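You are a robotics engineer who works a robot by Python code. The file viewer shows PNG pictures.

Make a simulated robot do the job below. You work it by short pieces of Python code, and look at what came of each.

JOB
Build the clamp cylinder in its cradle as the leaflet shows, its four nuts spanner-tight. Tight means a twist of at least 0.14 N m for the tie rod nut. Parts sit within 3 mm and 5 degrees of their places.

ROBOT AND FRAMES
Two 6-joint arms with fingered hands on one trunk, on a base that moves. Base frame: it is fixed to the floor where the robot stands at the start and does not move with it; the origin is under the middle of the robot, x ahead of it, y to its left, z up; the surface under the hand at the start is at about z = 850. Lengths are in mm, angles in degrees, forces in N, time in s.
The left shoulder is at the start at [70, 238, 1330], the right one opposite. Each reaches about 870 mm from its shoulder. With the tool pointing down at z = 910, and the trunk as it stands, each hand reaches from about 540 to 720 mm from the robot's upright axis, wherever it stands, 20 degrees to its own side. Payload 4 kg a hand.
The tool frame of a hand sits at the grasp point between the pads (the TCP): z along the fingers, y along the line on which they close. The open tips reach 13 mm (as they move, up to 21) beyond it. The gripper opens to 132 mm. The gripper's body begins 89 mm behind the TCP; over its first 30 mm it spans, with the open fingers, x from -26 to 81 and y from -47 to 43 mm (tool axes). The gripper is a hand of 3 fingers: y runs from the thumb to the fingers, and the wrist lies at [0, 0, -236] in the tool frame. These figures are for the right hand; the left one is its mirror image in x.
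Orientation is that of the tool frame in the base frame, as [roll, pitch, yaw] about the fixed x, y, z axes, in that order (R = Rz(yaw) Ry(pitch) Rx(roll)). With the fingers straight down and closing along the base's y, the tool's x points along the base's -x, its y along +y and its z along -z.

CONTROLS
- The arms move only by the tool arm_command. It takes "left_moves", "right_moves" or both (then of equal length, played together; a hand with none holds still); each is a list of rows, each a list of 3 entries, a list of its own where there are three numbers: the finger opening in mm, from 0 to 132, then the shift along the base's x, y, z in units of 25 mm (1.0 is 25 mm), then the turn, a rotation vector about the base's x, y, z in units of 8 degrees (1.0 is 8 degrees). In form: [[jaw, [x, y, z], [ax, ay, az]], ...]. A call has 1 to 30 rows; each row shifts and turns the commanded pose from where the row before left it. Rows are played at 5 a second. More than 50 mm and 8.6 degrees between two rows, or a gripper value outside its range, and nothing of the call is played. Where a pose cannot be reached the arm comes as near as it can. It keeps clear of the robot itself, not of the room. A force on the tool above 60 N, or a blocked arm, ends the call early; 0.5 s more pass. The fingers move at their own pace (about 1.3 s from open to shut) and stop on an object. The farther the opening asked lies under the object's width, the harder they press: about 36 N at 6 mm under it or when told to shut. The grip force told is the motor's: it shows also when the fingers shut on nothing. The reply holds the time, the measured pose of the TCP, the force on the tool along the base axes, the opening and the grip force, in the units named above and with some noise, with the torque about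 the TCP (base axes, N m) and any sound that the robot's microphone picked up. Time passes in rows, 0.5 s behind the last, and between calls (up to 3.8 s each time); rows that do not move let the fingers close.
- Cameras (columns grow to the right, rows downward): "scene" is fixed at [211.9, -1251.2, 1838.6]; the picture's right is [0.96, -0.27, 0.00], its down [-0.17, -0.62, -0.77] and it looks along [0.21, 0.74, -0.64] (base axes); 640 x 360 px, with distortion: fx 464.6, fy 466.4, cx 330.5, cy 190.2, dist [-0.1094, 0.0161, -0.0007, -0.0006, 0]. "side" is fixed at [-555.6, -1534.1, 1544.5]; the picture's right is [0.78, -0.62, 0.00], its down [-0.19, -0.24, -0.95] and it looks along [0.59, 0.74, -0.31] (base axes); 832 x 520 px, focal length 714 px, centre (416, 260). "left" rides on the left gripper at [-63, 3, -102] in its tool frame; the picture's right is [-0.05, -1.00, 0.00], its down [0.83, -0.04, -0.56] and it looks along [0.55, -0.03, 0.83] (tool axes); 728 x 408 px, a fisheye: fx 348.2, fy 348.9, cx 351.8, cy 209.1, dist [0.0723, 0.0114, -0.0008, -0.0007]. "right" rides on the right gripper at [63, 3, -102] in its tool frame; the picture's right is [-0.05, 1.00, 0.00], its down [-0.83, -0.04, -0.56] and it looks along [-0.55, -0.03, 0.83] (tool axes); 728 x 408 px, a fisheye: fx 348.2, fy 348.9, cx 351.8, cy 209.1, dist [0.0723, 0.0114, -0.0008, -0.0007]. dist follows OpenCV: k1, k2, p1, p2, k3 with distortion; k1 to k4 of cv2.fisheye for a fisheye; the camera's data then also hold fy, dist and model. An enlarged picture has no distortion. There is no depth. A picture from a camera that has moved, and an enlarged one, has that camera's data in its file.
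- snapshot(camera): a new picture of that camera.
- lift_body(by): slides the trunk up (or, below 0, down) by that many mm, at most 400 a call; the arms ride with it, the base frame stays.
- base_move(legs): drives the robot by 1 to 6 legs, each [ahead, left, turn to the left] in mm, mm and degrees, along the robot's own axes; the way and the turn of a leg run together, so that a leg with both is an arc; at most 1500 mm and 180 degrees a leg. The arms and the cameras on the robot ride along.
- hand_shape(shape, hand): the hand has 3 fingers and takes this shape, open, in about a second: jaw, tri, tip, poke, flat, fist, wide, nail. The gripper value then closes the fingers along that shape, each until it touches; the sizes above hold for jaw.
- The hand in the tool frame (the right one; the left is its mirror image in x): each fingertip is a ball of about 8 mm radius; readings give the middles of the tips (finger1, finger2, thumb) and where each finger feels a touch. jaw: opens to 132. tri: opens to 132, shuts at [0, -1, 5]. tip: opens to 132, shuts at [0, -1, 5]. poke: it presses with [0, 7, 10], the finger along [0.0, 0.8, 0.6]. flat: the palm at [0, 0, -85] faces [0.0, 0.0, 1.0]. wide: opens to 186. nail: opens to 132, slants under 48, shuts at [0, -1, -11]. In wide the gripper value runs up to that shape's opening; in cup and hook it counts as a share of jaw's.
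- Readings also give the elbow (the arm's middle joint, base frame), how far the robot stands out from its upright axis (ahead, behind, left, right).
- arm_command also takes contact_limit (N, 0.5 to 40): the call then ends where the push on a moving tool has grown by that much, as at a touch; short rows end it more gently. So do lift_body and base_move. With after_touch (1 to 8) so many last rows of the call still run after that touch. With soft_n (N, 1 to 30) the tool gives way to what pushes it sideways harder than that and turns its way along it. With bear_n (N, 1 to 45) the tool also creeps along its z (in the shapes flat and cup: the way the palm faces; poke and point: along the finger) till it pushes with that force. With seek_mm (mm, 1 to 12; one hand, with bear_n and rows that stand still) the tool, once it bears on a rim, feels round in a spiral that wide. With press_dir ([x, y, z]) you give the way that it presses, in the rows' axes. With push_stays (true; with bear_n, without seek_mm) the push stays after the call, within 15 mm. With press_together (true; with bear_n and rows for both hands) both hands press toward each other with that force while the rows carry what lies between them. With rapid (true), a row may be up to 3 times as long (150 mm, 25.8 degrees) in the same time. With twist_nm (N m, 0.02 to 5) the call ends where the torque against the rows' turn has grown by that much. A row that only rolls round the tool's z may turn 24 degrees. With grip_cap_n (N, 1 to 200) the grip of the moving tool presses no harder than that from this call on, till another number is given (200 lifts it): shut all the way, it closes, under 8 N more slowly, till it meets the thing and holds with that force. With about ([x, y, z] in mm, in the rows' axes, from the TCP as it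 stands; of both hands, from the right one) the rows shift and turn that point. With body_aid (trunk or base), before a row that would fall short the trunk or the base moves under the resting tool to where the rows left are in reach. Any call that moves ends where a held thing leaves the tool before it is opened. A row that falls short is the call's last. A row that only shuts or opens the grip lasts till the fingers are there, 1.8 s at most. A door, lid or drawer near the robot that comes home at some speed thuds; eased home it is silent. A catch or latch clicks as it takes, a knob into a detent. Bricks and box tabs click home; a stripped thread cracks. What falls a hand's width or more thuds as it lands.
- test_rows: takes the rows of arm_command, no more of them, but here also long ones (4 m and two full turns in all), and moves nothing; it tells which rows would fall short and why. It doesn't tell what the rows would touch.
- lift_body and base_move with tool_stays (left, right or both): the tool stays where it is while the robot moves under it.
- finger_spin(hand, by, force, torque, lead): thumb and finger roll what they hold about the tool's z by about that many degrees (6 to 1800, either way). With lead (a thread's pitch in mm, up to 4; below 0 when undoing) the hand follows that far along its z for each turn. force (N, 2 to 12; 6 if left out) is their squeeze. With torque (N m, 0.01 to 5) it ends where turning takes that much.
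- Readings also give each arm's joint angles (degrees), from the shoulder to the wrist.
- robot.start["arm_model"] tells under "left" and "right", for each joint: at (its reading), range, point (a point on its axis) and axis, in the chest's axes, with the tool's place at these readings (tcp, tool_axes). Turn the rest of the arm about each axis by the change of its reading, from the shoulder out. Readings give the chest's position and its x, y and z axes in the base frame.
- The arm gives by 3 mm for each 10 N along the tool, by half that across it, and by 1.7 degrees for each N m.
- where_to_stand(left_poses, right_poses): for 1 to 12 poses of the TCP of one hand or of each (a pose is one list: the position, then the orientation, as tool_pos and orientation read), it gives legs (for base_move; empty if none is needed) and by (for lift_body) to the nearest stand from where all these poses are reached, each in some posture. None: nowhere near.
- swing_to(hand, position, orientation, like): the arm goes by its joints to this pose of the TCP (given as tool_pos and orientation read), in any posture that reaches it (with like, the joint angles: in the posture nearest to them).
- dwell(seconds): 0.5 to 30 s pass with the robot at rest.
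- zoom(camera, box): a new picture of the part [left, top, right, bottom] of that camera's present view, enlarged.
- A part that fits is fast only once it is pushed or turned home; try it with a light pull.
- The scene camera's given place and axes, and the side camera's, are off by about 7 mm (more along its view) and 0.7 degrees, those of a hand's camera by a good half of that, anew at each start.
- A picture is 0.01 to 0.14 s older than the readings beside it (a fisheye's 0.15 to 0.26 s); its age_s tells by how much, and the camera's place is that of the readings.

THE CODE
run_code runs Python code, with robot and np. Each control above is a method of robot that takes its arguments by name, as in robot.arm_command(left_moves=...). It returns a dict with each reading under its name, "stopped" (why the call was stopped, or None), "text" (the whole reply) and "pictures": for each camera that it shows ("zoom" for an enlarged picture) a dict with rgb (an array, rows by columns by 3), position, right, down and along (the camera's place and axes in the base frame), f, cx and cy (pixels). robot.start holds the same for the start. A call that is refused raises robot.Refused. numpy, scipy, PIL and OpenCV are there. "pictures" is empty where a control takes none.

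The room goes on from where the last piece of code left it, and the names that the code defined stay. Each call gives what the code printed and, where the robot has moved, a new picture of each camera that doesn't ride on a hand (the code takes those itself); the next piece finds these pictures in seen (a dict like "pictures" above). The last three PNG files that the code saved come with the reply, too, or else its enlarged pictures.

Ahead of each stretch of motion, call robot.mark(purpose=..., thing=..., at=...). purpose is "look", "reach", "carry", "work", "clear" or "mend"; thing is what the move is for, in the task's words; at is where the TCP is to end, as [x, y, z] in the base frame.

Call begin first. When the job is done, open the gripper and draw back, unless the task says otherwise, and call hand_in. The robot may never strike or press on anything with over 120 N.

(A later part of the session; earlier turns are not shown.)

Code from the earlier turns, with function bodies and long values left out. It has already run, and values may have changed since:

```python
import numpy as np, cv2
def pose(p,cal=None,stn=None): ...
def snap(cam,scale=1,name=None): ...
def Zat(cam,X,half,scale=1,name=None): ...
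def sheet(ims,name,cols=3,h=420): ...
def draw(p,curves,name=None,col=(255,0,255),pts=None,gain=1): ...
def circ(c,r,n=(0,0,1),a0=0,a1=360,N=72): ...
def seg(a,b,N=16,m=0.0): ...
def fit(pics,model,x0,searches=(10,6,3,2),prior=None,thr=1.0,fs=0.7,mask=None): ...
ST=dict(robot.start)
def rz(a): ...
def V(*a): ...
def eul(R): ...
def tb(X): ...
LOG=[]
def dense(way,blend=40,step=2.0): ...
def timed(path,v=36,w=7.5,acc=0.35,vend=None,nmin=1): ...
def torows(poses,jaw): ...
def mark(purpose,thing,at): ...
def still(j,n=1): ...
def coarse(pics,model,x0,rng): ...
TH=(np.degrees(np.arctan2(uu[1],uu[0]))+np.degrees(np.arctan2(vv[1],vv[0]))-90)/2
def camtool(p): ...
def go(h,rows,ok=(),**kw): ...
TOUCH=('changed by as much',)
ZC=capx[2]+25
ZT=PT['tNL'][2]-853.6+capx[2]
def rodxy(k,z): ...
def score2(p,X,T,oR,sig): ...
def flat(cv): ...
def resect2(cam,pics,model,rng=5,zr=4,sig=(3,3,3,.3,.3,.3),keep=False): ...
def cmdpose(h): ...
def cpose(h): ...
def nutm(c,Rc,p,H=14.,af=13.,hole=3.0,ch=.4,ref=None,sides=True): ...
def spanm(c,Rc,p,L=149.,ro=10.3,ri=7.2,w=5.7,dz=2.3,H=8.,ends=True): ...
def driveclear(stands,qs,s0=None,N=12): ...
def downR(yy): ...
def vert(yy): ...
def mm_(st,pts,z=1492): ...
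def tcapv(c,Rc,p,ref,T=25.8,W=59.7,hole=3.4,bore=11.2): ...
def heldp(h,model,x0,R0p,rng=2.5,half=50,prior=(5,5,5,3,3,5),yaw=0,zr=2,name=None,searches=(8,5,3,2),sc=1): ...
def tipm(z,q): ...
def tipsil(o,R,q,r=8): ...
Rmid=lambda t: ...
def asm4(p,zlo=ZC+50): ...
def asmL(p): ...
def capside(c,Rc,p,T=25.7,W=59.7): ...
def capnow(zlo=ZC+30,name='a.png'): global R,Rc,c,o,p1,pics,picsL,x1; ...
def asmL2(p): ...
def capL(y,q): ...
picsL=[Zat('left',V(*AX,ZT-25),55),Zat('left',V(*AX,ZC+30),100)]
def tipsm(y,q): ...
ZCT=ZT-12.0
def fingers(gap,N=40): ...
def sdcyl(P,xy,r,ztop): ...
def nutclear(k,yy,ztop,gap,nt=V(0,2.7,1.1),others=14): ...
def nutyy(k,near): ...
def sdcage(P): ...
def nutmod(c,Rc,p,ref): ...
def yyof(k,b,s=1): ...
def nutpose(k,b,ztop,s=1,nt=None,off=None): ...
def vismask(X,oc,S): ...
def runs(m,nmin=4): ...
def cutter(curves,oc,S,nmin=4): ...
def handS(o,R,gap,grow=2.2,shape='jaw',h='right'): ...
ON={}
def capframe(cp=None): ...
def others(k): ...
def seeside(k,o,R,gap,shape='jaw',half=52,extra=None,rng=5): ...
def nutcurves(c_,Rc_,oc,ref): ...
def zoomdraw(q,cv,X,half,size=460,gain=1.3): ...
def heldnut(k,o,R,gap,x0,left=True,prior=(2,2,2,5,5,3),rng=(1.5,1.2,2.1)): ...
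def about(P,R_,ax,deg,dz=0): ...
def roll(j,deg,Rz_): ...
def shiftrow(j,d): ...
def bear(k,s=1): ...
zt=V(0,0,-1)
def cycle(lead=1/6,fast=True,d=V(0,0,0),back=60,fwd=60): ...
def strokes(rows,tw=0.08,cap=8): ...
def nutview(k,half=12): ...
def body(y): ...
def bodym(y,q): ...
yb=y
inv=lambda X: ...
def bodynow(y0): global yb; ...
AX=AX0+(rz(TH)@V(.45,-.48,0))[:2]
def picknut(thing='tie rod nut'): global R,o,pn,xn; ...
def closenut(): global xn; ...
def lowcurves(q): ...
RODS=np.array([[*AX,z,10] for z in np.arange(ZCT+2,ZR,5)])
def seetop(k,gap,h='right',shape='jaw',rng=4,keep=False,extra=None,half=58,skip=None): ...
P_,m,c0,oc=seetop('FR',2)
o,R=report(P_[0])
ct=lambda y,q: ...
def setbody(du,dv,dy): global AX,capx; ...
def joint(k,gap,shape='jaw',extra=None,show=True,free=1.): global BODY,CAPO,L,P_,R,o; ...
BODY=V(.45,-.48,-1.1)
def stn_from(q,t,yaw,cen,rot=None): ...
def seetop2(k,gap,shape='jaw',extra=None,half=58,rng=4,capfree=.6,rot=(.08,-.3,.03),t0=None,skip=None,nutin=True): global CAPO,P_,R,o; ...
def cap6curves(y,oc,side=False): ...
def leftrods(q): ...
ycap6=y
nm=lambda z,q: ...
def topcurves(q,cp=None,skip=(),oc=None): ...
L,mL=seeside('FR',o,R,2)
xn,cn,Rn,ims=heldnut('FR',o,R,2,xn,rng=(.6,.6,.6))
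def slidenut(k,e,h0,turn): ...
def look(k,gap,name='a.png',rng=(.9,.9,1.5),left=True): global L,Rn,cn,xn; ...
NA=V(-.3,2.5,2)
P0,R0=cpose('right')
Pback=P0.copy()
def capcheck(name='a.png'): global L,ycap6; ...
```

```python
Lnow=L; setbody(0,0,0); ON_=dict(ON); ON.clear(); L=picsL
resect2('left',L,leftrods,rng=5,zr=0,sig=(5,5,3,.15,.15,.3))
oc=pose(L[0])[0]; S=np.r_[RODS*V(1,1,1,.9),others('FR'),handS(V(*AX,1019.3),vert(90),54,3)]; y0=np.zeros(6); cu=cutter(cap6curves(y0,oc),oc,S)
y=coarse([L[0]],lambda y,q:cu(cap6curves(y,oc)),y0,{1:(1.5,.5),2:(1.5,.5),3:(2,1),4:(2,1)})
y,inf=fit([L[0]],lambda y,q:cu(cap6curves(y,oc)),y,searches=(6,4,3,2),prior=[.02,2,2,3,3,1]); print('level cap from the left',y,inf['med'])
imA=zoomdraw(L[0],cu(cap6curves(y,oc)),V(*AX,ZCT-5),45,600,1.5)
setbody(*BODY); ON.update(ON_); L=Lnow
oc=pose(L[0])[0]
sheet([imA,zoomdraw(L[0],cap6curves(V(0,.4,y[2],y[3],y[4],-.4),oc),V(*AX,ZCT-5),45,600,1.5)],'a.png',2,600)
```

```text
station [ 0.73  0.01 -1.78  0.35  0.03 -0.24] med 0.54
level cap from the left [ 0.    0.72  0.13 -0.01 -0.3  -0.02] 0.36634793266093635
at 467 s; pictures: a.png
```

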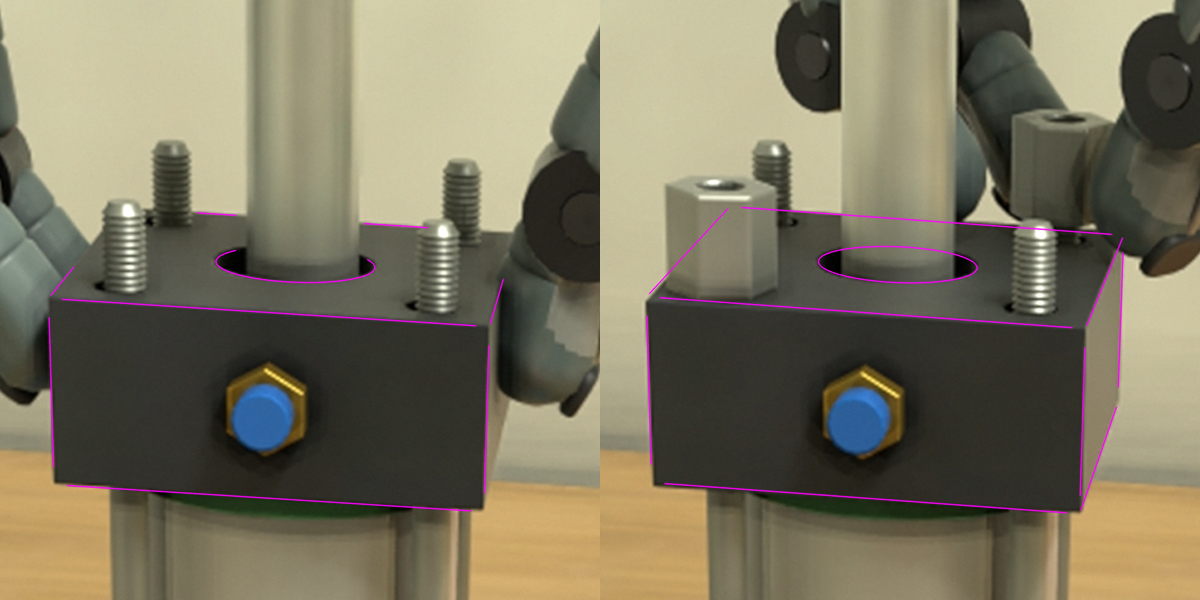

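```python
def cycle(lead=1/6,fast=True,d=V(0,0,0),back=60,fwd=60,g=1.5):
    b=back/60; f=fwd/60
    r=still(14,1)+[[14,[float(v)/25 for v in d-V(0,0,lead)],[0,0,float(8*b)/8]]]+[roll(14,-a*b,zt) for a in(22,22,8)]+still(g,1)
    return r+[roll(g,a*f,zt) for a in((8,22,22,8) if fast else (6,9,9,9,9,9,9))]
P0=cmdpose('right'); d=Pback+V(0,0,.3)-P0; d[:2]=0; print(d)
mark('work','tie rod nut',Pback-V(0,0,4))
strokes([shiftrow(14,d*w) for w in(.25,.45,.3)]+still(14,1)+still(1.5,1)+[roll(1.5,a,zt) for a in(8,22,22,8)]+cycle()+cycle(),tw=.1); NS=4
if not ST['stopped']: strokes(cycle()+cycle()+cycle(),tw=.1); NS+=3
CAPT=V(-1.2,-1.7,.6)
print(NS,bear('FR',-1)); look('FR',2); capcheck('b.png')
```

```text
[0.   0.   7.39]
t=476.2 right tb=[  20.46  -21.12 1042.  ] pos=[389.5, -178.3, 1042.0] ori=[179.7, 0.1, 97.3] F=[-1.4, 1.6, 0.8] T=[0.04, -0.02, 0.0] gap=1.3 grip=8.7 q=[  37.    4.   63.    4. -100.   72.]
   stopped: None | right_touch: [[5.3, 7.2, 4.5], [-6.7, 6.3, 4.6], [0.9, -2.7, 3.7]] | right joints allow a turn about the tool's z of: [100.0, -240.0]
t=487.3 right tb=[  21.49  -19.71 1041.5 ] pos=[390.2, -176.7, 1041.5] ori=[179.6, -0.2, 97.2] F=[-0.5, 1.3, 0.7] T=[-0.01, -0.01, -0.01] gap=3.7 grip=6.8 q=[  37.    4.   63.    4. -100.   72.]
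   stopped: None | right_touch: [[5.9, 5.3, 3.9], [-7.0, 7.1, 5.5], [0.5, -3.1, 4.2]] | right joints allow a turn about the tool's z of: [100.0, -240.0]
7 140.3057599049543
  stn [-2.92  3.55  0.23  0.08 -1.33  1.59] cap [-0.74 -0.06  0.   -2.82] med 0.4
  tool by camera tb [  16.65  -23.24 1042.47] [-179.99   -0.17   82.66] reading tb [  21.49  -19.71 1041.5 ]
  station [-7.96  2.85 -3.93  0.58  0.74  0.4 ] med 0.54
  nut in tool [0.49 3.44 0.11 1.06 0.06 2.47] med 1.03 | bottom - rod tip [-1.71 -0.76 -8.46] top [-1.46 -0.86  5.54]
  tool [-4.94 -0.9   5.65] cmd-vision [ 3.86  1.67 -0.36]
  station [-4.04  0.33 -1.76  0.39  0.3   0.08] med 0.53
cap from the left [ 0.    0.82  0.99 -1.66 -2.77  0.02] 0.3316737392915933
at 487 s; pictures: scene, side, a.png, b.png
```

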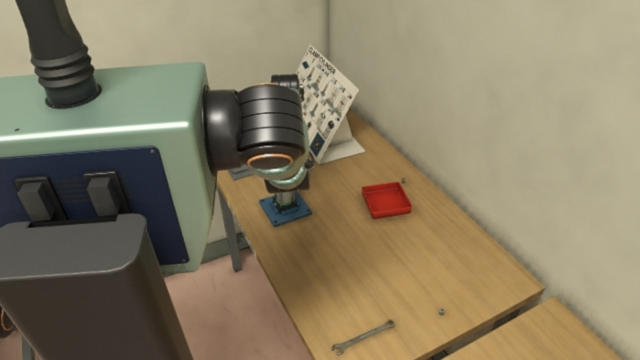

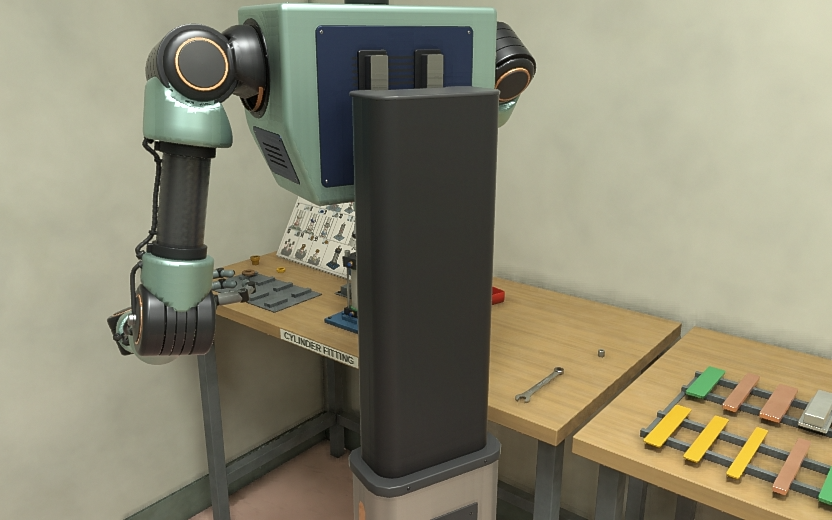

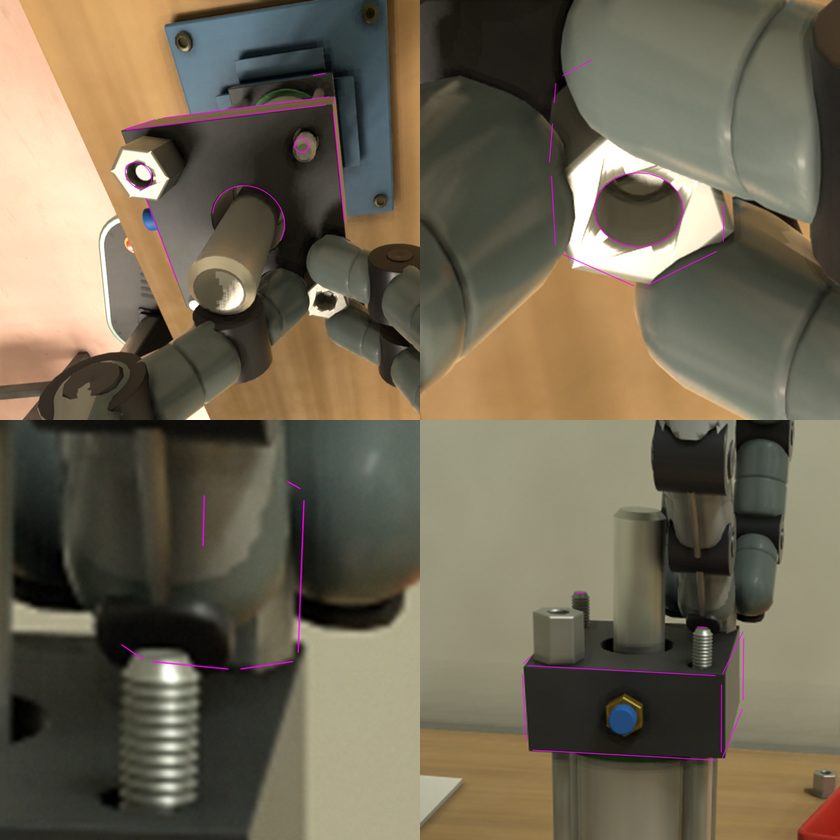

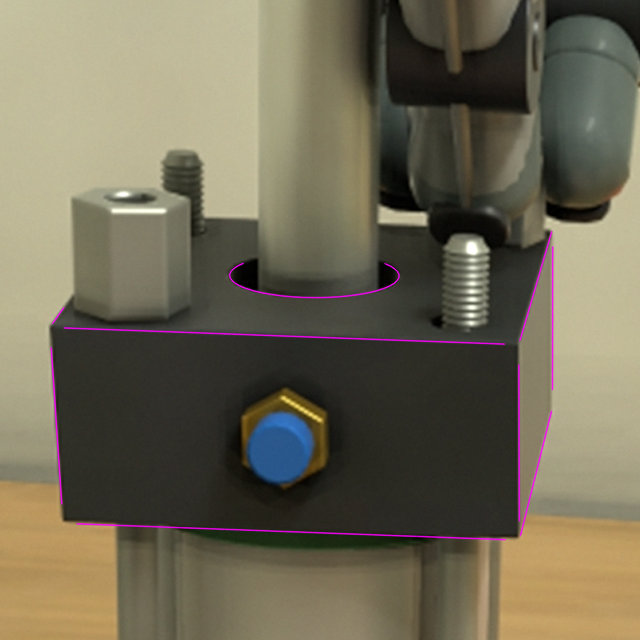

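```python
for i in range(2):
    strokes(cycle(.15)+cycle(.15)+cycle(.15),tw=.1)
    if ST['stopped']: break
    NS+=3
def nutdepth(k,x0=None,show=False):
    "depth of the rod tip under the nut's top and the nut's yaw in the tool, from the hand camera"
    a=snap('right'); o,R=camtool(a); q=Zat('right',o+R@NA,12); oc=pose(q)[0]; n=V(0,0,1)
    m=lambda x,_:[circ(o+R@V(x[0],x[1],2),3.3,n,N=30)]
    x=coarse([q],m,NA[:2].copy(),{0:(2,.25),1:(2,.25)}); x,inf=fit([q],m,x,searches=(6,4,3),prior=[2,2]); c_=o+R@V(x[0],x[1],2)
    ray_=(c_-oc)/np.linalg.norm(c_-oc)
    def tip(d):
        cv=circ(c_-n*d,1.95,n,N=60); top=oc+(cv-oc)*((c_[2]-oc[2])/(cv[:,2]-oc[2]))[:,None]; ok=np.linalg.norm(top-c_,axis=1)<3.0
        return [cv[i:j] for i,j in runs(ok)]
    sc=[(score2(q,*flat(tip(d)),pose(q),1.5) if tip(d) else -9,d) for d in np.arange(1,7,.05)]; d=max(sc)[1]
    print('  hole in tool',x,'tip under the top',round(d,2)); return d,draw(q,m(x,0)+tip(d))
d_,im=nutdepth('FR'); capcheck('b.png'); sheet([im],'a.png',1,400); print(NS)
```

```text
t=498.5 right tb=[  21.56  -19.42 1041.6 ] pos=[390.2, -176.4, 1041.6] ori=[179.9, 0.2, 97.5] F=[-0.3, -0.6, -0.6] T=[0.02, 0.01, 0.01] gap=2.1 grip=5.7 q=[  37.    4.   62.    3. -100.   72.]
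   stopped: None | right_touch: [[5.6, 5.2, 5.1], [-7.3, 7.8, 4.5], [1.6, -2.5, 3.9]] | right joints allow a turn about the tool's z of: [100.0, -240.0]
t=509.3 right tb=[  21.51  -20.54 1039.9 ] pos=[390.4, -177.5, 1039.9] ori=[179.7, 0.0, 97.5] F=[-1.9, 0.0, 0.1] T=[-0.01, 0.0, 0.01] gap=2.9 grip=6.0 q=[  37.    5.   63.    4. -100.   72.]
   stopped: None | right_touch: [[5.4, 6.2, 5.1], [-6.6, 6.1, 5.7], [0.6, -3.8, 3.9]] | right joints allow a turn about the tool's z of: [100.0, -240.0]
  hole in tool [-0.11  2.76] tip under the top 4.0
  station [-0.48 -0.55 -1.47  0.31 -0.08 -0.11] med 0.58
cap from the left [ 0.    0.33  0.79 -1.14 -2.1   1.1 ] 0.39281234535949794
13
at 513 s; pictures: scene, side, b.png, a.png
```

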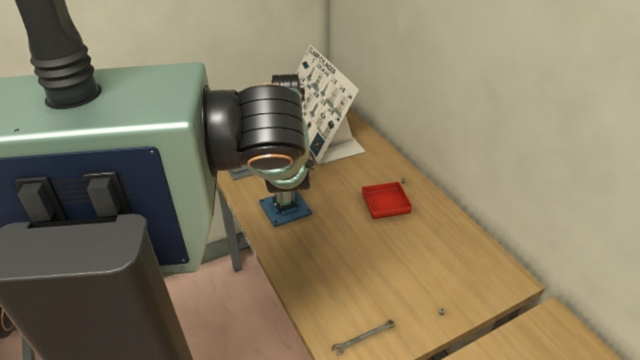

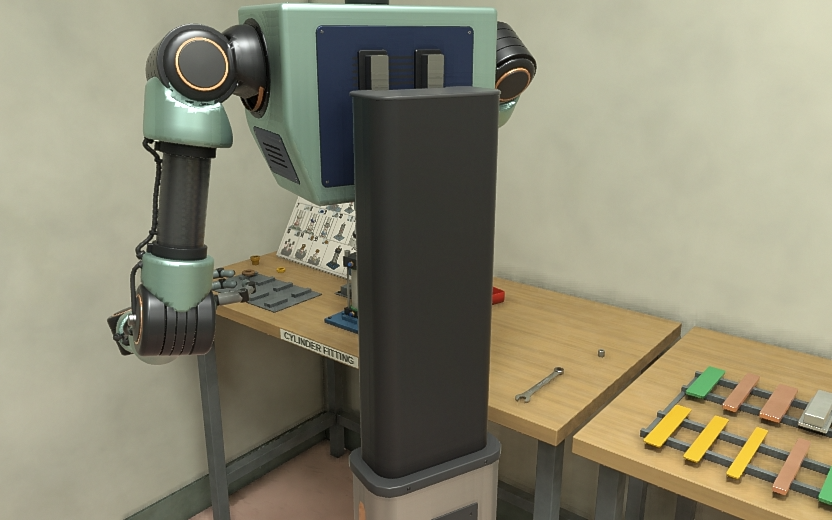

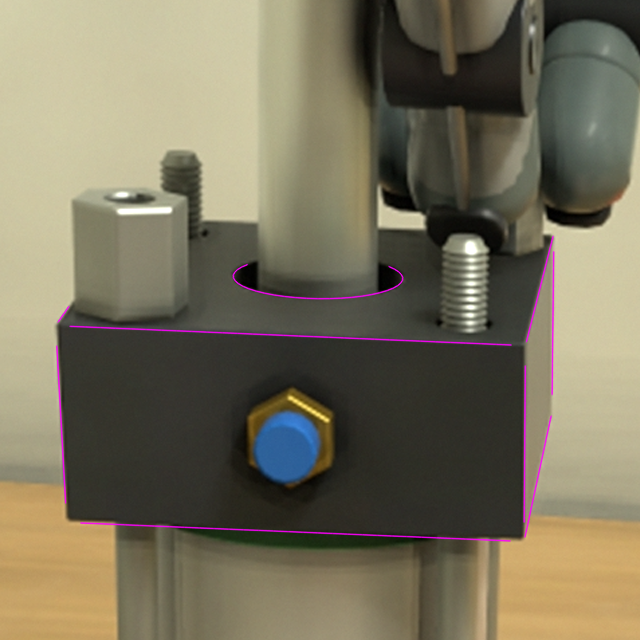

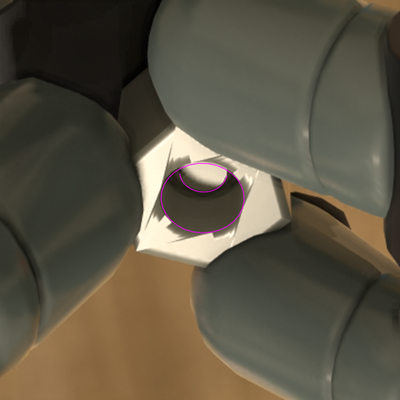

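```python
for i in range(2):
    strokes(cycle(.15)+cycle(.15)+cycle(.15),tw=.1)
    if ST['stopped']: break
    NS+=3
d_,im=nutdepth('FR'); capcheck('b.png'); sheet([im],'a.png',1,400); print(NS)
```

```text
t=524.5 right tb=[  20.64  -21.26 1040.7 ] pos=[389.7, -178.4, 1040.7] ori=[-180.0, 0.2, 97.6] F=[-0.9, 1.5, 0.7] T=[0.01, 0.03, 0.06] gap=1.1 grip=7.5 q=[  37.    5.   63.    4. -100.   72.]
   stopped: None | right_touch: [[5.2, 4.6, 4.6], [-6.9, 5.0, 5.3], [1.1, -3.6, 3.1]] | right joints allow a turn about the tool's z of: [100.0, -240.0]
t=535.7 right tb=[  20.63  -20.85 1040.6 ] pos=[389.6, -178.0, 1040.6] ori=[179.9, 0.3, 97.6] F=[-1.5, 1.1, 0.7] T=[0.02, -0.01, 0.03] gap=1.6 grip=6.8 q=[  37.    5.   62.    4. -100.   72.]
   stopped: None | right_touch: [[5.5, 3.9, 8.0], [-6.9, 6.5, 9.8], [0.7, -1.8, 4.3]] | right joints allow a turn about the tool's z of: [100.0, -240.0]
  hole in tool [-0.25  3.38] tip under the top 3.95
  station [-1.58 -3.35 -4.2   0.05  0.14 -0.48] med 0.42
cap from the left [ 0.   -0.06  1.08 -0.9  -1.22  0.98] 0.24090614063472493
19
at 539 s; pictures: scene, side, b.png, a.png
```

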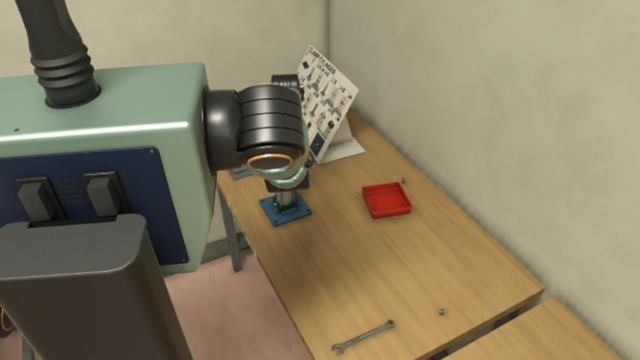

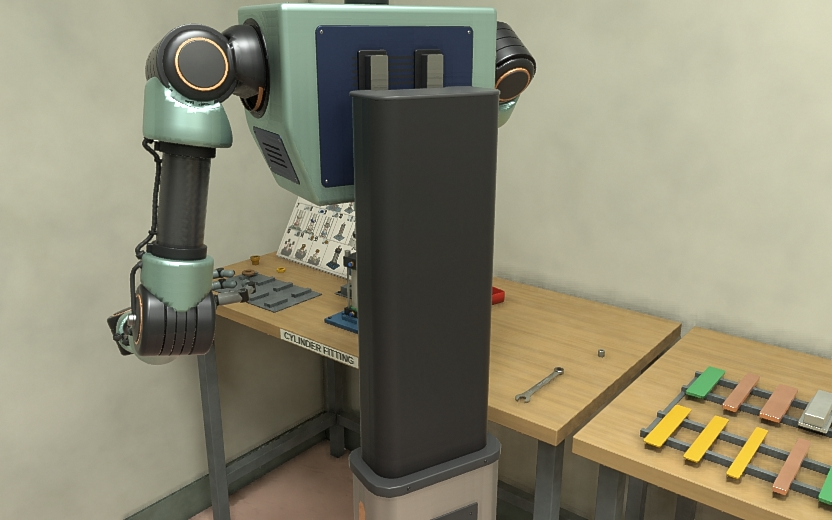

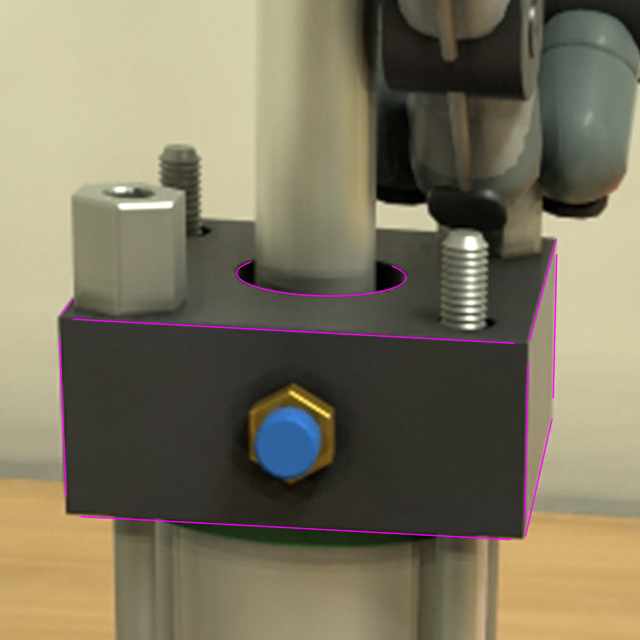

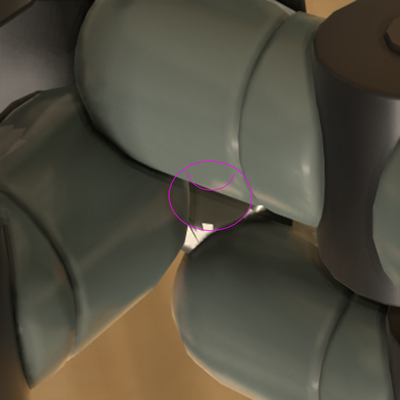

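```python
setbody(0,0,0); bodynow(yb); setbody(*BODY)
print(ST['right_fingertips'], tb(cmdpose('right')), tb(Pback))
a=snap('right'); o,R=camtool(a); sheet([Zat('right',o+R@NA,30)['rgb'],Zat('left',V(*AX,960),120)['rgb']],'b.png',2,480)
```

```text
station [-0.06 -2.75 -1.04  0.1   0.02 -0.02] med 0.36
body [ 0.43 -1.54  0.4   0.28  0.16 -0.11] 0.33
[[11.4, 2.7, 2.3], [-12.4, 7.8, 3.3], [-0.3, -6.5, 3.1]] [  20.05  -20.45 1040.23] [  21.69  -23.45 1043.17]
at 549 s; pictures: scene, side, a.png, b.png
```

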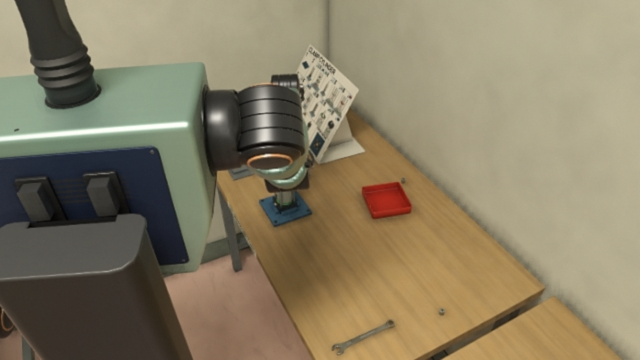

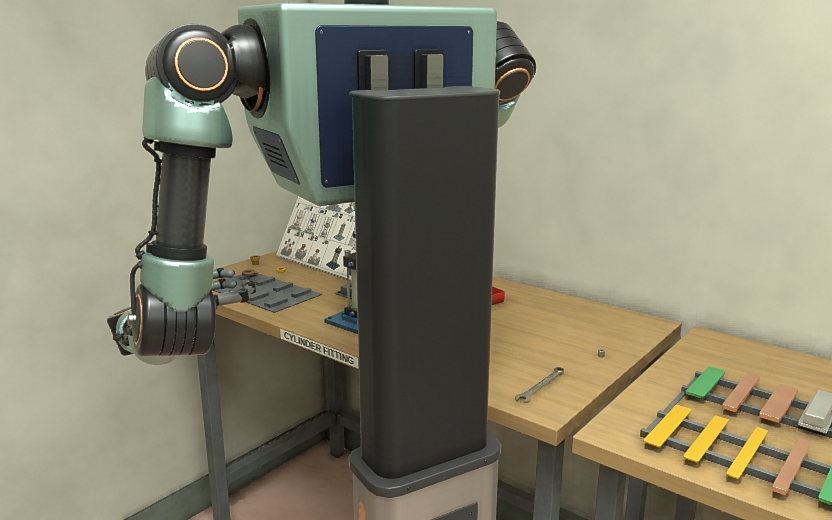

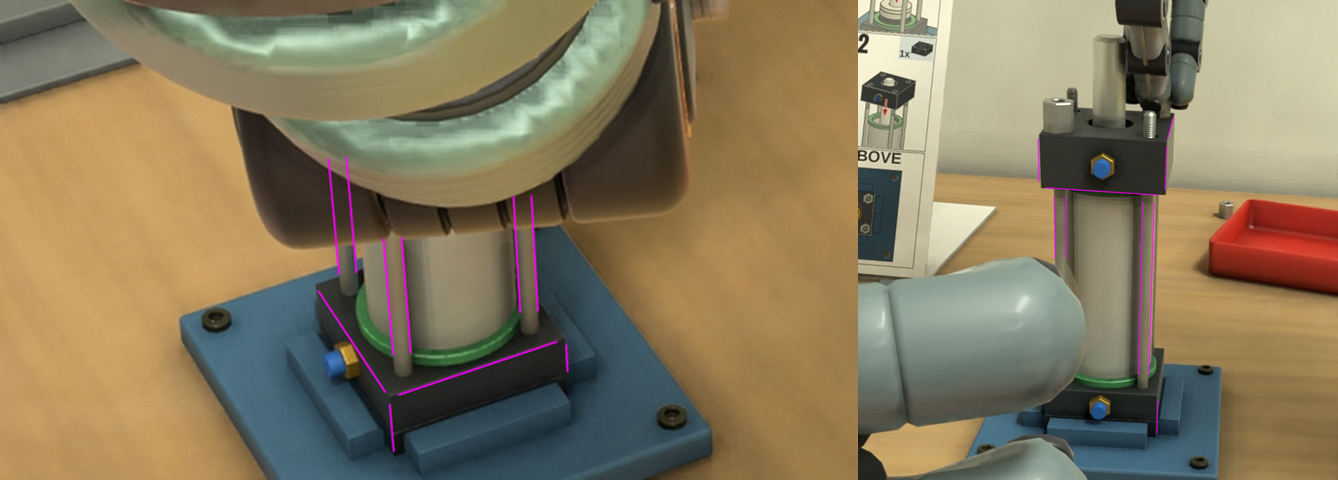

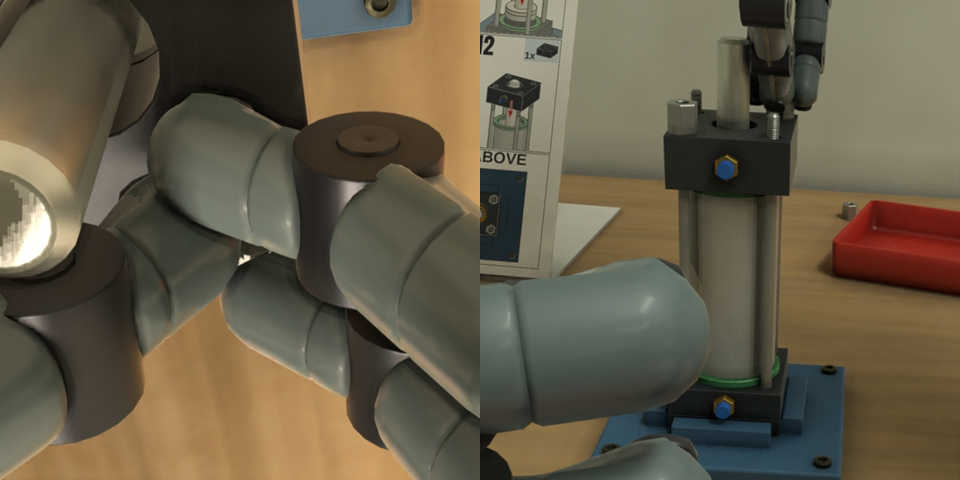

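```python
Pg=cmdpose('right'); mark('mend','tie rod nut',Pg+V(0,0,13))
go('right',[shiftrow(1.5,V(0,0,3)),shiftrow(1.5,V(0,0,4)),shiftrow(4,V(0,0,4)),shiftrow(9,V(0,0,2))]+still(14,3),grip_cap_n=4)
setbody(0,0,0); bodynow(yb); setbody(*BODY)
a=snap('right'); o,R=camtool(a); sheet([Zat('right',o+R@V(0,2.5,15),25)['rgb'],Zat('left',V(*AX,ZCT),50)['rgb']],'b.png',2,480)
```

```text
t=554.7 right tb=[  20.92  -21.84 1054.8 ] pos=[390.1, -178.9, 1054.8] ori=[179.9, 0.3, 97.6] F=[0.3, -0.4, 0.2] T=[-0.01, 0.01, 0.02] gap=12.6 grip=0.0 q=[  37.    5.   65.    4. -102.   72.]
   stopped: None | left_mean force: [-0.39, 0.03, -0.19] | right_mean force: [-0.19, 0.22, 0.0] | right joints allow a turn about the tool's z of: [100.0, -240.0]
  station [-0.13 -2.72 -0.49  0.13  0.02 -0.04] med 0.39
body [ 0.53 -1.27  0.2   0.13  0.17 -0.22] 0.37
at 555 s; pictures: scene, side, a.png, b.png
```

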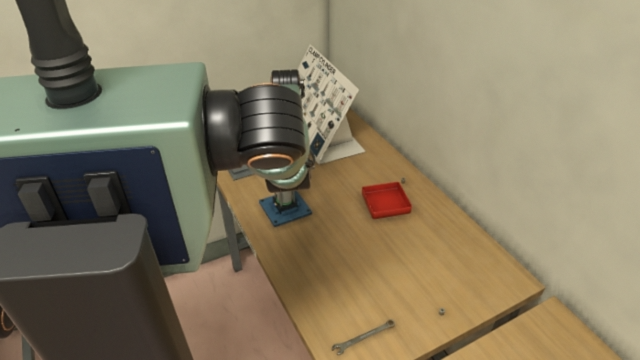

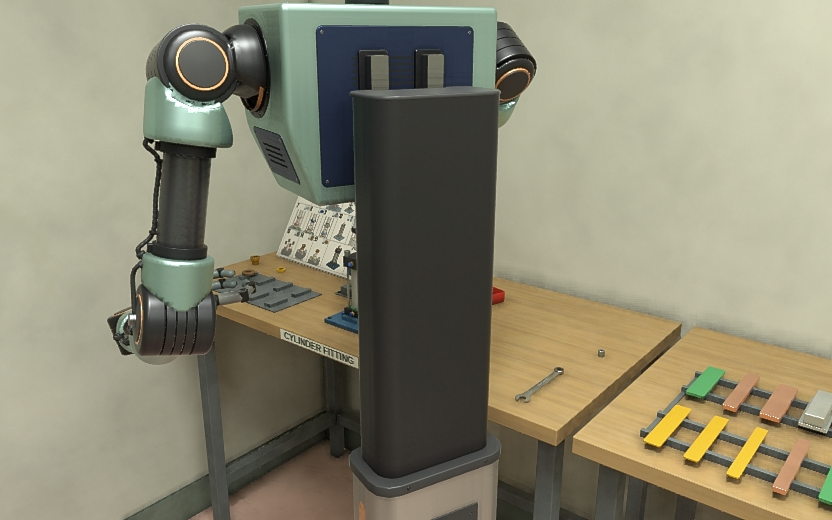

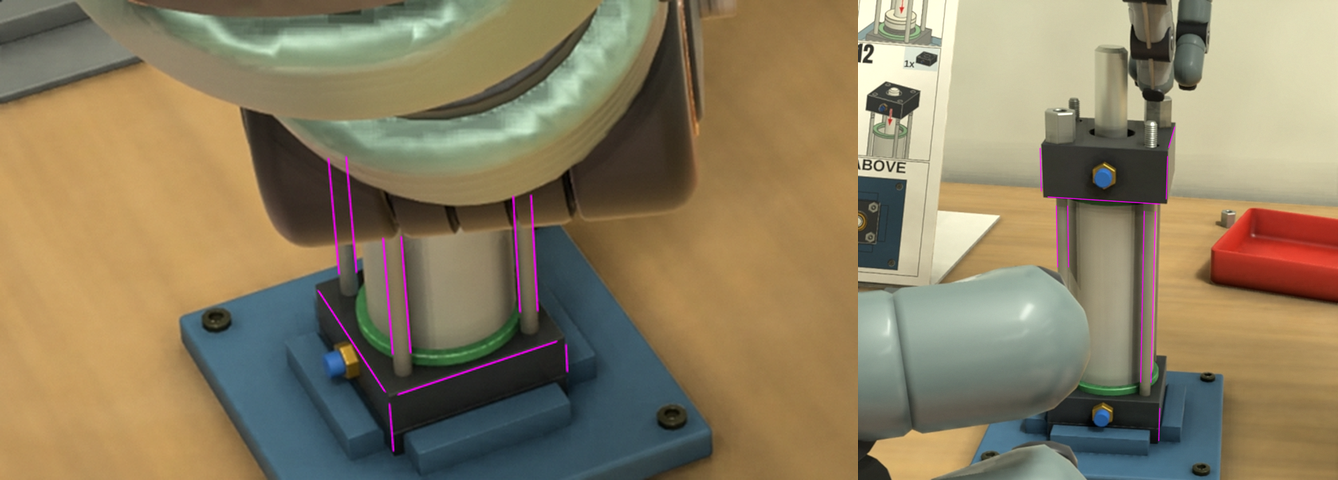

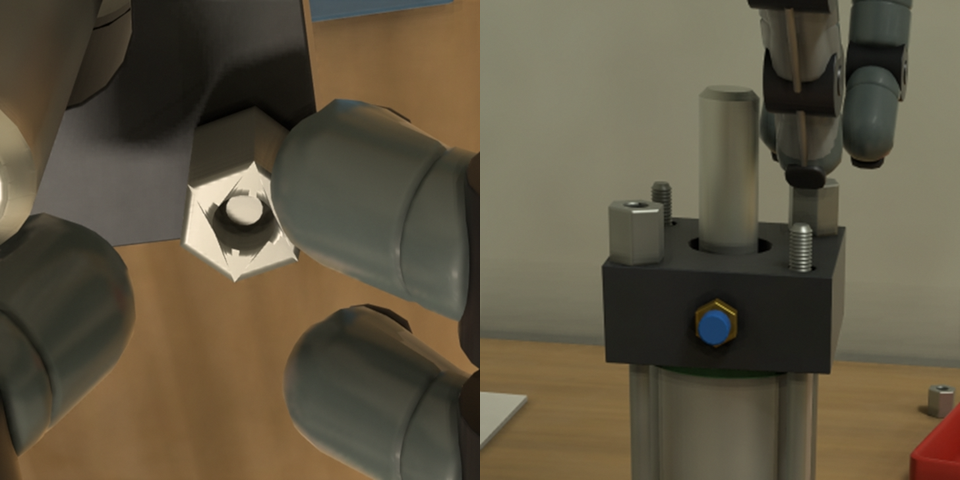

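```python
BODY=V(.5,-1.3,-.2); setbody(*BODY); CAPT=V(-.9,-1.1,.5); CAPO=V(-.3,.3,0,0); ON['FR']=ZCT+15
im=seetop2('FR',13,capfree=.5,skip=(),nutin=False)
def freenut(k,name=None,yaw0=None,half=14,gap=14,shape='jaw',extra=None):
    "top height and corner heading of a nut on its rod, from the right camera (after seetop2)"
    q=Zat('right',rodxy(k,ON[k]),half); oc=pose(q)[0]; o,R=camtool(q); S=np.r_[handS(o,R,gap,1,shape),RODS]
    if extra is not None: S=np.r_[S,extra(o,R)]
    def mk(a):
        ref=(rodxy(k,ON[k]),rz(TH+a)); cu=cutter(nutcurves(*ref,oc,ref),oc,S)
        return lambda x,_:cu(nutcurves(rodxy(k,ON[k])+V(x[0],x[1],0),rz(TH+x[2]),oc,ref))
    C=[(score2(q,*flat(mk(a)(V(dx,dy,a),0)),pose(q),2.5),a,dx,dy) for a in range(0,60,4) for dx in(-.8,-.4,0,.4,.8) for dy in(-.8,-.4,0,.4,.8)]; _,a,dx,dy=max(C)
    m=mk(a); x,inf=fit([q],m,V(dx,dy,a),searches=(6,4,3),prior=[1,1,5]); c_=rodxy(k,ON[k])+V(x[0],x[1],0); n=V(0,0,1)
    def tip(d):
        cv=circ(c_-n*d,1.95,n,N=60); top=oc+(cv-oc)*((c_[2]-oc[2])/(cv[:,2]-oc[2]))[:,None]; ok=np.linalg.norm(top-c_,axis=1)<3.0
        return [cv[i:j] for i,j in runs(ok)]
    d=max((score2(q,*flat(tip(d)),pose(q),1.5) if tip(d) else -9,d) for d in np.arange(.5,7,.05))[1]
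    print('  ',k,'offset',rz(-TH)@V(x[0],x[1],0),'corner heading',round(x[2]%60,1),'tip under the top',round(d,2),'in tool',R.T@(c_-o),round(inf['med'],2))
    return x,d,draw(q,m(x,0)+tip(d),gain=1.1)
x_,d_,im2=freenut('FR'); x2,d2,im3=freenut('NL'); print(bear('FR',-1))
sheet([im,im2,im3],'a.png',3,440)
```

```text
stn [-2.61  1.66 -0.62  0.08 -0.15 -0.19] cap [ 0.55 -0.31  0.    0.3 ] med 0.48
  tool by camera tb [  19.02  -24.07 1055.83] [-179.86    0.17   85.21] reading tb [  20.92  -21.84 1054.8 ]
   FR offset [-0.05  0.28  0.  ] corner heading 11.7 tip under the top 3.4 in tool [ 1.81  2.8  15.99] 0.78
   NL offset [-0.03 -0.04  0.  ] corner heading 11.2 tip under the top 2.35 in tool [ 40.81 -43.54  16.99] 0.94
139.9038400247893
at 555 s; pictures: a.png
```

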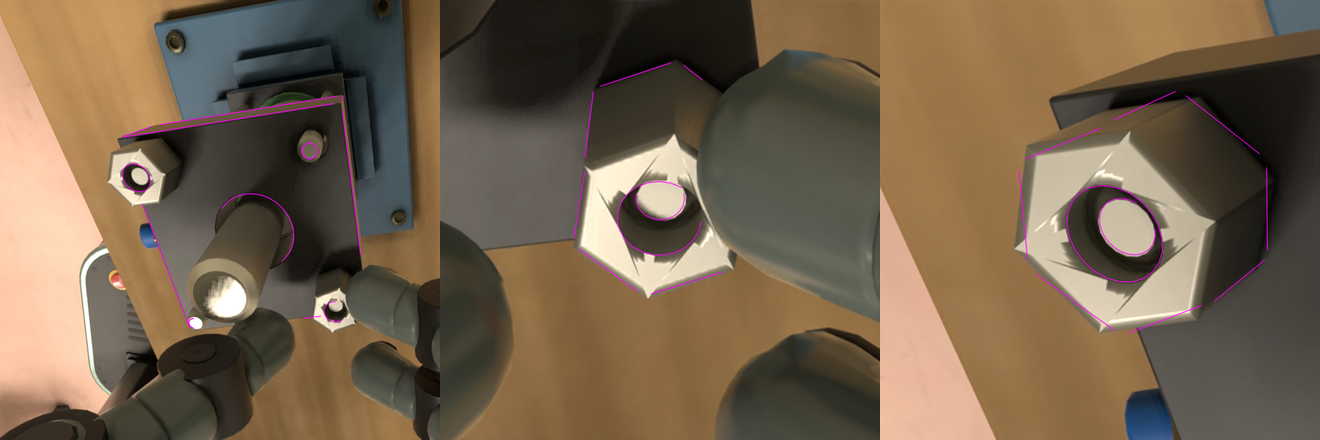

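```python
o,R=camtool(P_[0]); nt=V(1.81,2.8,16.4); P0,R0=cpose('right'); NA=V(-.2,2.6,1.2)
ax=P0+R0@V(nt[0],nt[1],0); R1=rz(47)@R0; P1=ax-R1@V(NA[0],NA[1],0)*1.0-V(0,0,nt[2]-NA[2])
P1[:2]-=.15*(R0@(nt-NA))[:2]
mark('work','tie rod nut',P1)
ps=timed(dense([(P0,R0),((P0+P1)/2+V(0,0,3),rz(35)@R0),(P1,R1)],3),v=4,w=8,acc=.5)
go('right',torows(ps,15)+still(15,2),contact_limit=4,ok=TOUCH)
im=seetop2('FR',14,capfree=.4,skip=(),nutin=False); x_,d_,im2=freenut('FR'); print(bear('FR',-1))
sheet([im,im2],'a.png',3,440)
```

```text
t=557.4 right tb=[  21.45  -21.75 1039.8 ] pos=[390.6, -178.7, 1039.8] ori=[-180.0, 0.4, 144.3] F=[0.0, -0.1, 0.8] T=[-0.03, 0.02, 0.02] gap=13.1 grip=0.0 q=[  37.    5.   63.    4. -100.   26.]
   stopped: None | left_mean force: [0.17, -0.06, -0.08] | right_mean force: [-0.14, -0.12, 0.21] | right joints allow a turn about the tool's z of: [140.0, -190.0]
  stn [-2.65 -0.44 -3.16  0.08 -0.31  0.05] cap [ 0.34 -0.39  0.   -0.12] med 0.5
  tool by camera tb [  18.82  -23.07 1041.32] [-179.82    0.22  131.43] reading tb [  21.45  -21.75 1039.8 ]
   FR offset [ 0.18 -0.12  0.  ] corner heading 11.9 tip under the top 3.35 in tool [-2.11  2.58  1.49] 0.94
93.20436362170403
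at 558 s; pictures: scene, side, a.png
```

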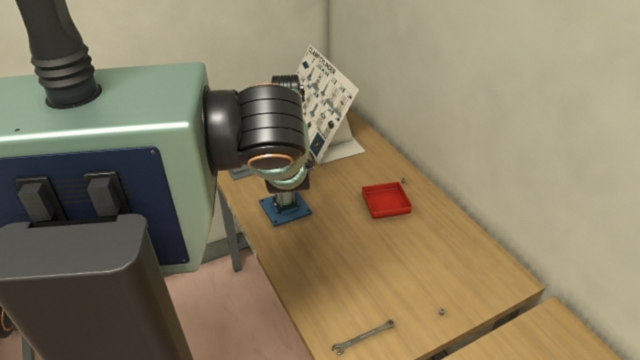

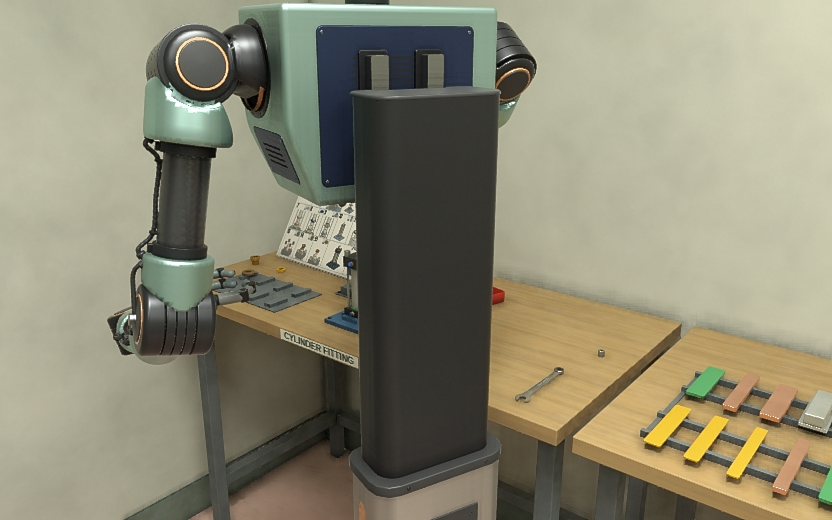

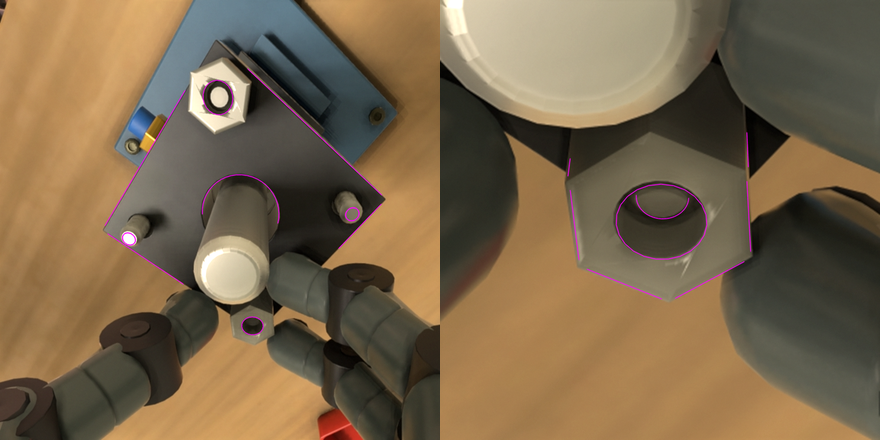

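```python
P2,R2=cpose('right'); n1=V(1.81,2.8); n2=V(-2.11,2.58)
print(tb(P0),tb(P1),tb(P2), eul(R0),eul(R2))
A_=R0[:2,:2]-R2[:2,:2]; b_=P1[:2]+R2[:2,:2]@n2-P0[:2]-R0[:2,:2]@n1; dl=np.linalg.solve(A_,b_); print('delta',dl)
print([ (l['t'],np.round(l['right_contact_force'],1).tolist(),l['right_orientation'][2]) for l in LOG[-16:]])
```

```text
[  20.63  -20.83 1053.76] [  21.46  -21.14 1038.55] [  21.74  -21.42 1037.87] [179.9, 0.30000000000000676, 97.59999999999998] [-179.99999999999997, 0.4000000000000133, 144.3]
delta [0.75 2.56]
[(445.2, [-0.1, -0.7, -0.2], 161.2), (446.8, [-0.3, 0.1, 0.6], 162.1), (449.2, [0.1, -0.1, 1.0], 162.5), (453.7, [0.5, -0.2, -0.7], 137.7), (458.6, [-0.8, 0.2, 1.2], 155.6), (461.6, [0.1, -0.4, -0.3], 157.8), (464.9, [0.6, -0.2, 3.7], 157.5), (466.6, [0.9, 1.4, 4.8], 157.5), (476.2, [-1.4, 1.6, 0.8], 97.3), (487.3, [-0.5, 1.3, 0.7], 97.2), (498.5, [-0.3, -0.6, -0.6], 97.5), (509.3, [-1.9, 0.0, 0.1], 97.5), (524.5, [-0.9, 1.5, 0.7], 97.6), (535.7, [-1.5, 1.1, 0.7], 97.6), (554.7, [0.3, -0.4, 0.2], 97.6), (557.4, [0.0, -0.1, 0.8], 144.3)]
at 558 s; pictures: scene, side
```

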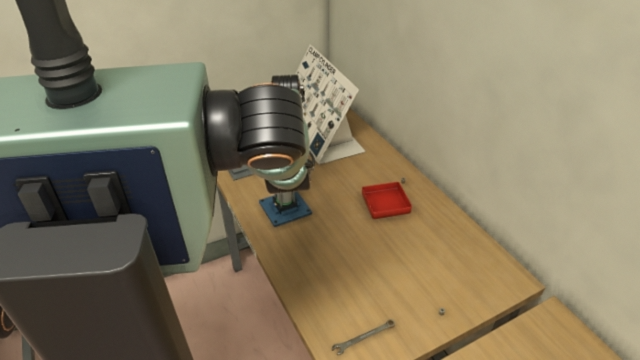

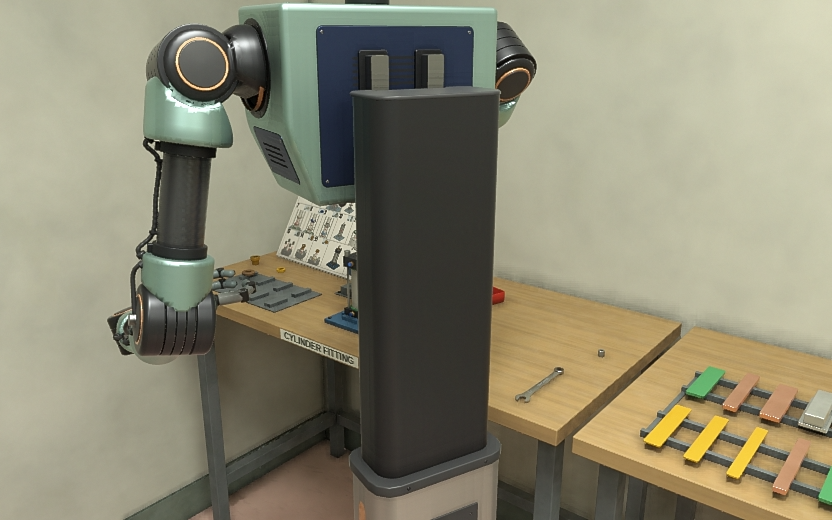

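```python
def cyc2(lead=.15,fwd=60,back=60,g=1.5,d=V(0,0,0)):
    "close, turn, open, swing back"
    f=fwd/60; b=back/60
    return still(g,1)+[roll(g,a*f,zt) for a in(8,22,22,8)]+still(14,1)+[[14,[float(v)/25 for v in d-V(0,0,lead)],[0,0,float(b)]]]+[roll(14,-a*b,zt) for a in(22,22,8)]
d=R2@V(-1.1,0,.2)
strokes([shiftrow(14,d)]+cyc2(.15,47,60)+cyc2(),tw=.1,cap=8)
im=seetop2('FR',14,capfree=.4,skip=(),nutin=False); x_,d_,im2=freenut('FR'); print(bear('FR',-1))
sheet([im,im2],'a.png',3,440)
```

```text
t=564.8 right tb=[  22.26  -22.24 1038.  ] pos=[391.5, -179.0, 1038.0] ori=[179.8, 0.2, 157.6] F=[-1.5, 0.5, -0.6] T=[-0.03, 0.01, 0.02] gap=13.4 grip=0.0 q=[ 37.   5.  63.   4. -99.  12.]
   stopped: None | right joints allow a turn about the tool's z of: [160.0, -180.0]
  stn [-0.36  0.91 -3.3   0.08 -0.84  0.84] cap [ 0.32 -0.55  0.    0.09] med 0.46
  tool by camera tb [  20.99  -24.36 1041.29] [-179.96   -0.05  143.95] reading tb [  22.26  -22.24 1038.  ]
   FR offset [ 0.25 -0.28  0.  ] corner heading 34.9 tip under the top 3.55 in tool [-0.26  1.74  1.46] 0.63
79.90366548858555
at 565 s; pictures: scene, side, a.png
```

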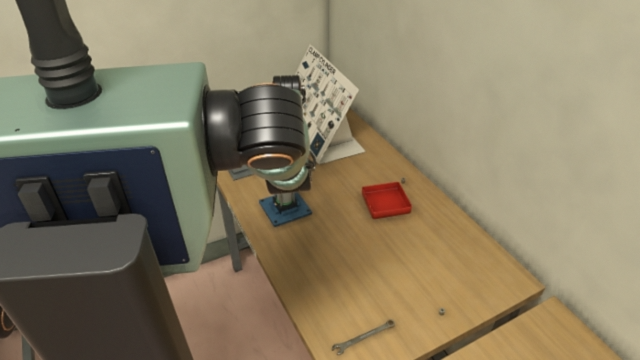

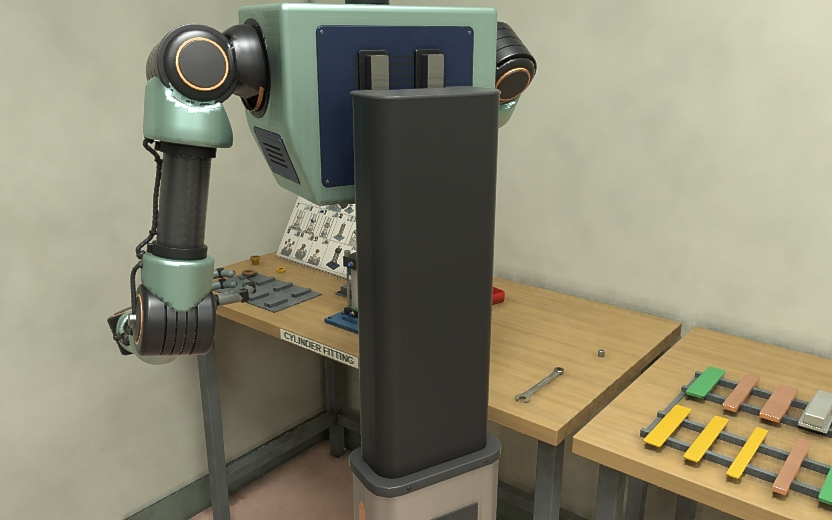

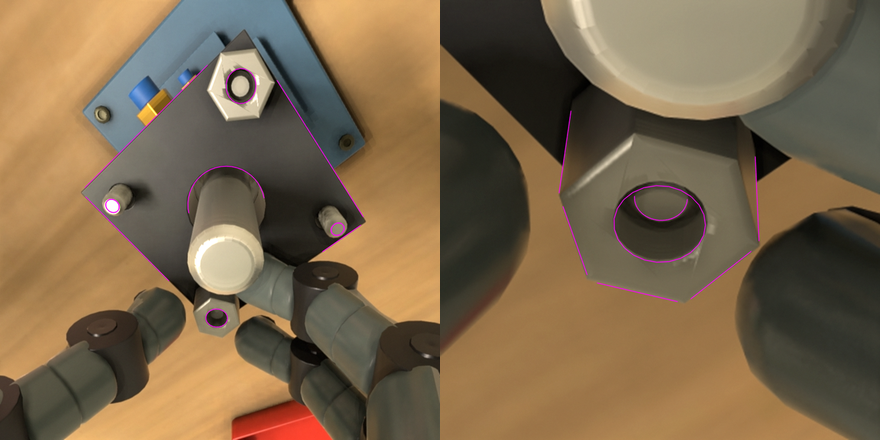

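```python
def leftz(k):
    "height of a nut's top from the side camera"
    global L
    L=[Zat('left',V(*AX,ZCT),52),Zat('left',V(*AX,ZC+30),100)]; resect2('left',L,leftrods,rng=5,zr=0,sig=(5,5,3,.15,.15,.3))
    return zoomdraw(L[0],[seg(rodxy(j,ZCT+14)+rz(TH)@V(0,-8,0),rodxy(j,ZCT+14)+rz(TH)@V(0,8,0)) for j in ON],V(*AX,ZCT+5),38,440,1.5)
o,R=camtool(P_[0])
strokes([shiftrow(14,R@V(0,-.4,.3))]+cyc2()+cyc2(),tw=.1,cap=8)
im=seetop2('FR',14,capfree=.4,skip=(),nutin=False); x_,d_,im2=freenut('FR'); print(bear('FR',-1))
capcheck('b.png'); sheet([im2,leftz('FR')],'a.png',3,440)
```

```text
t=571.9 right tb=[  22.85  -23.29 1038.4 ] pos=[392.3, -179.9, 1038.4] ori=[179.9, 0.4, 157.9] F=[0.4, 0.5, -0.3] T=[0.0, 0.0, 0.0] gap=13.5 grip=0.1 q=[ 36.   5.  63.   4. -99.  12.]
   stopped: None | right joints allow a turn about the tool's z of: [160.0, -180.0]
  stn [ 0.77 -0.56 -3.87  0.08 -1.63  2.01] cap [ 0.31 -0.53  0.   -0.19] med 0.35
  tool by camera tb [  20.66  -25.03 1040.66] [-179.9     0.15  142.66] reading tb [  22.85  -23.29 1038.4 ]
   FR offset [ 0.21 -0.22  0.  ] corner heading 34.6 tip under the top 3.2 in tool [-0.    2.5   0.83] 0.76
79.60366549496541
  station [ 0.5  -0.71 -1.59  0.3  -0.02 -0.05] med 0.61
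cap from the left [ 0.   -0.58  0.37 -0.29 -0.97 -0.15] 0.4147824757393464
  station [ 0.65 -1.49 -1.56  0.22 -0.02 -0.11] med 0.62
at 572 s; pictures: scene, side, b.png, a.png
```

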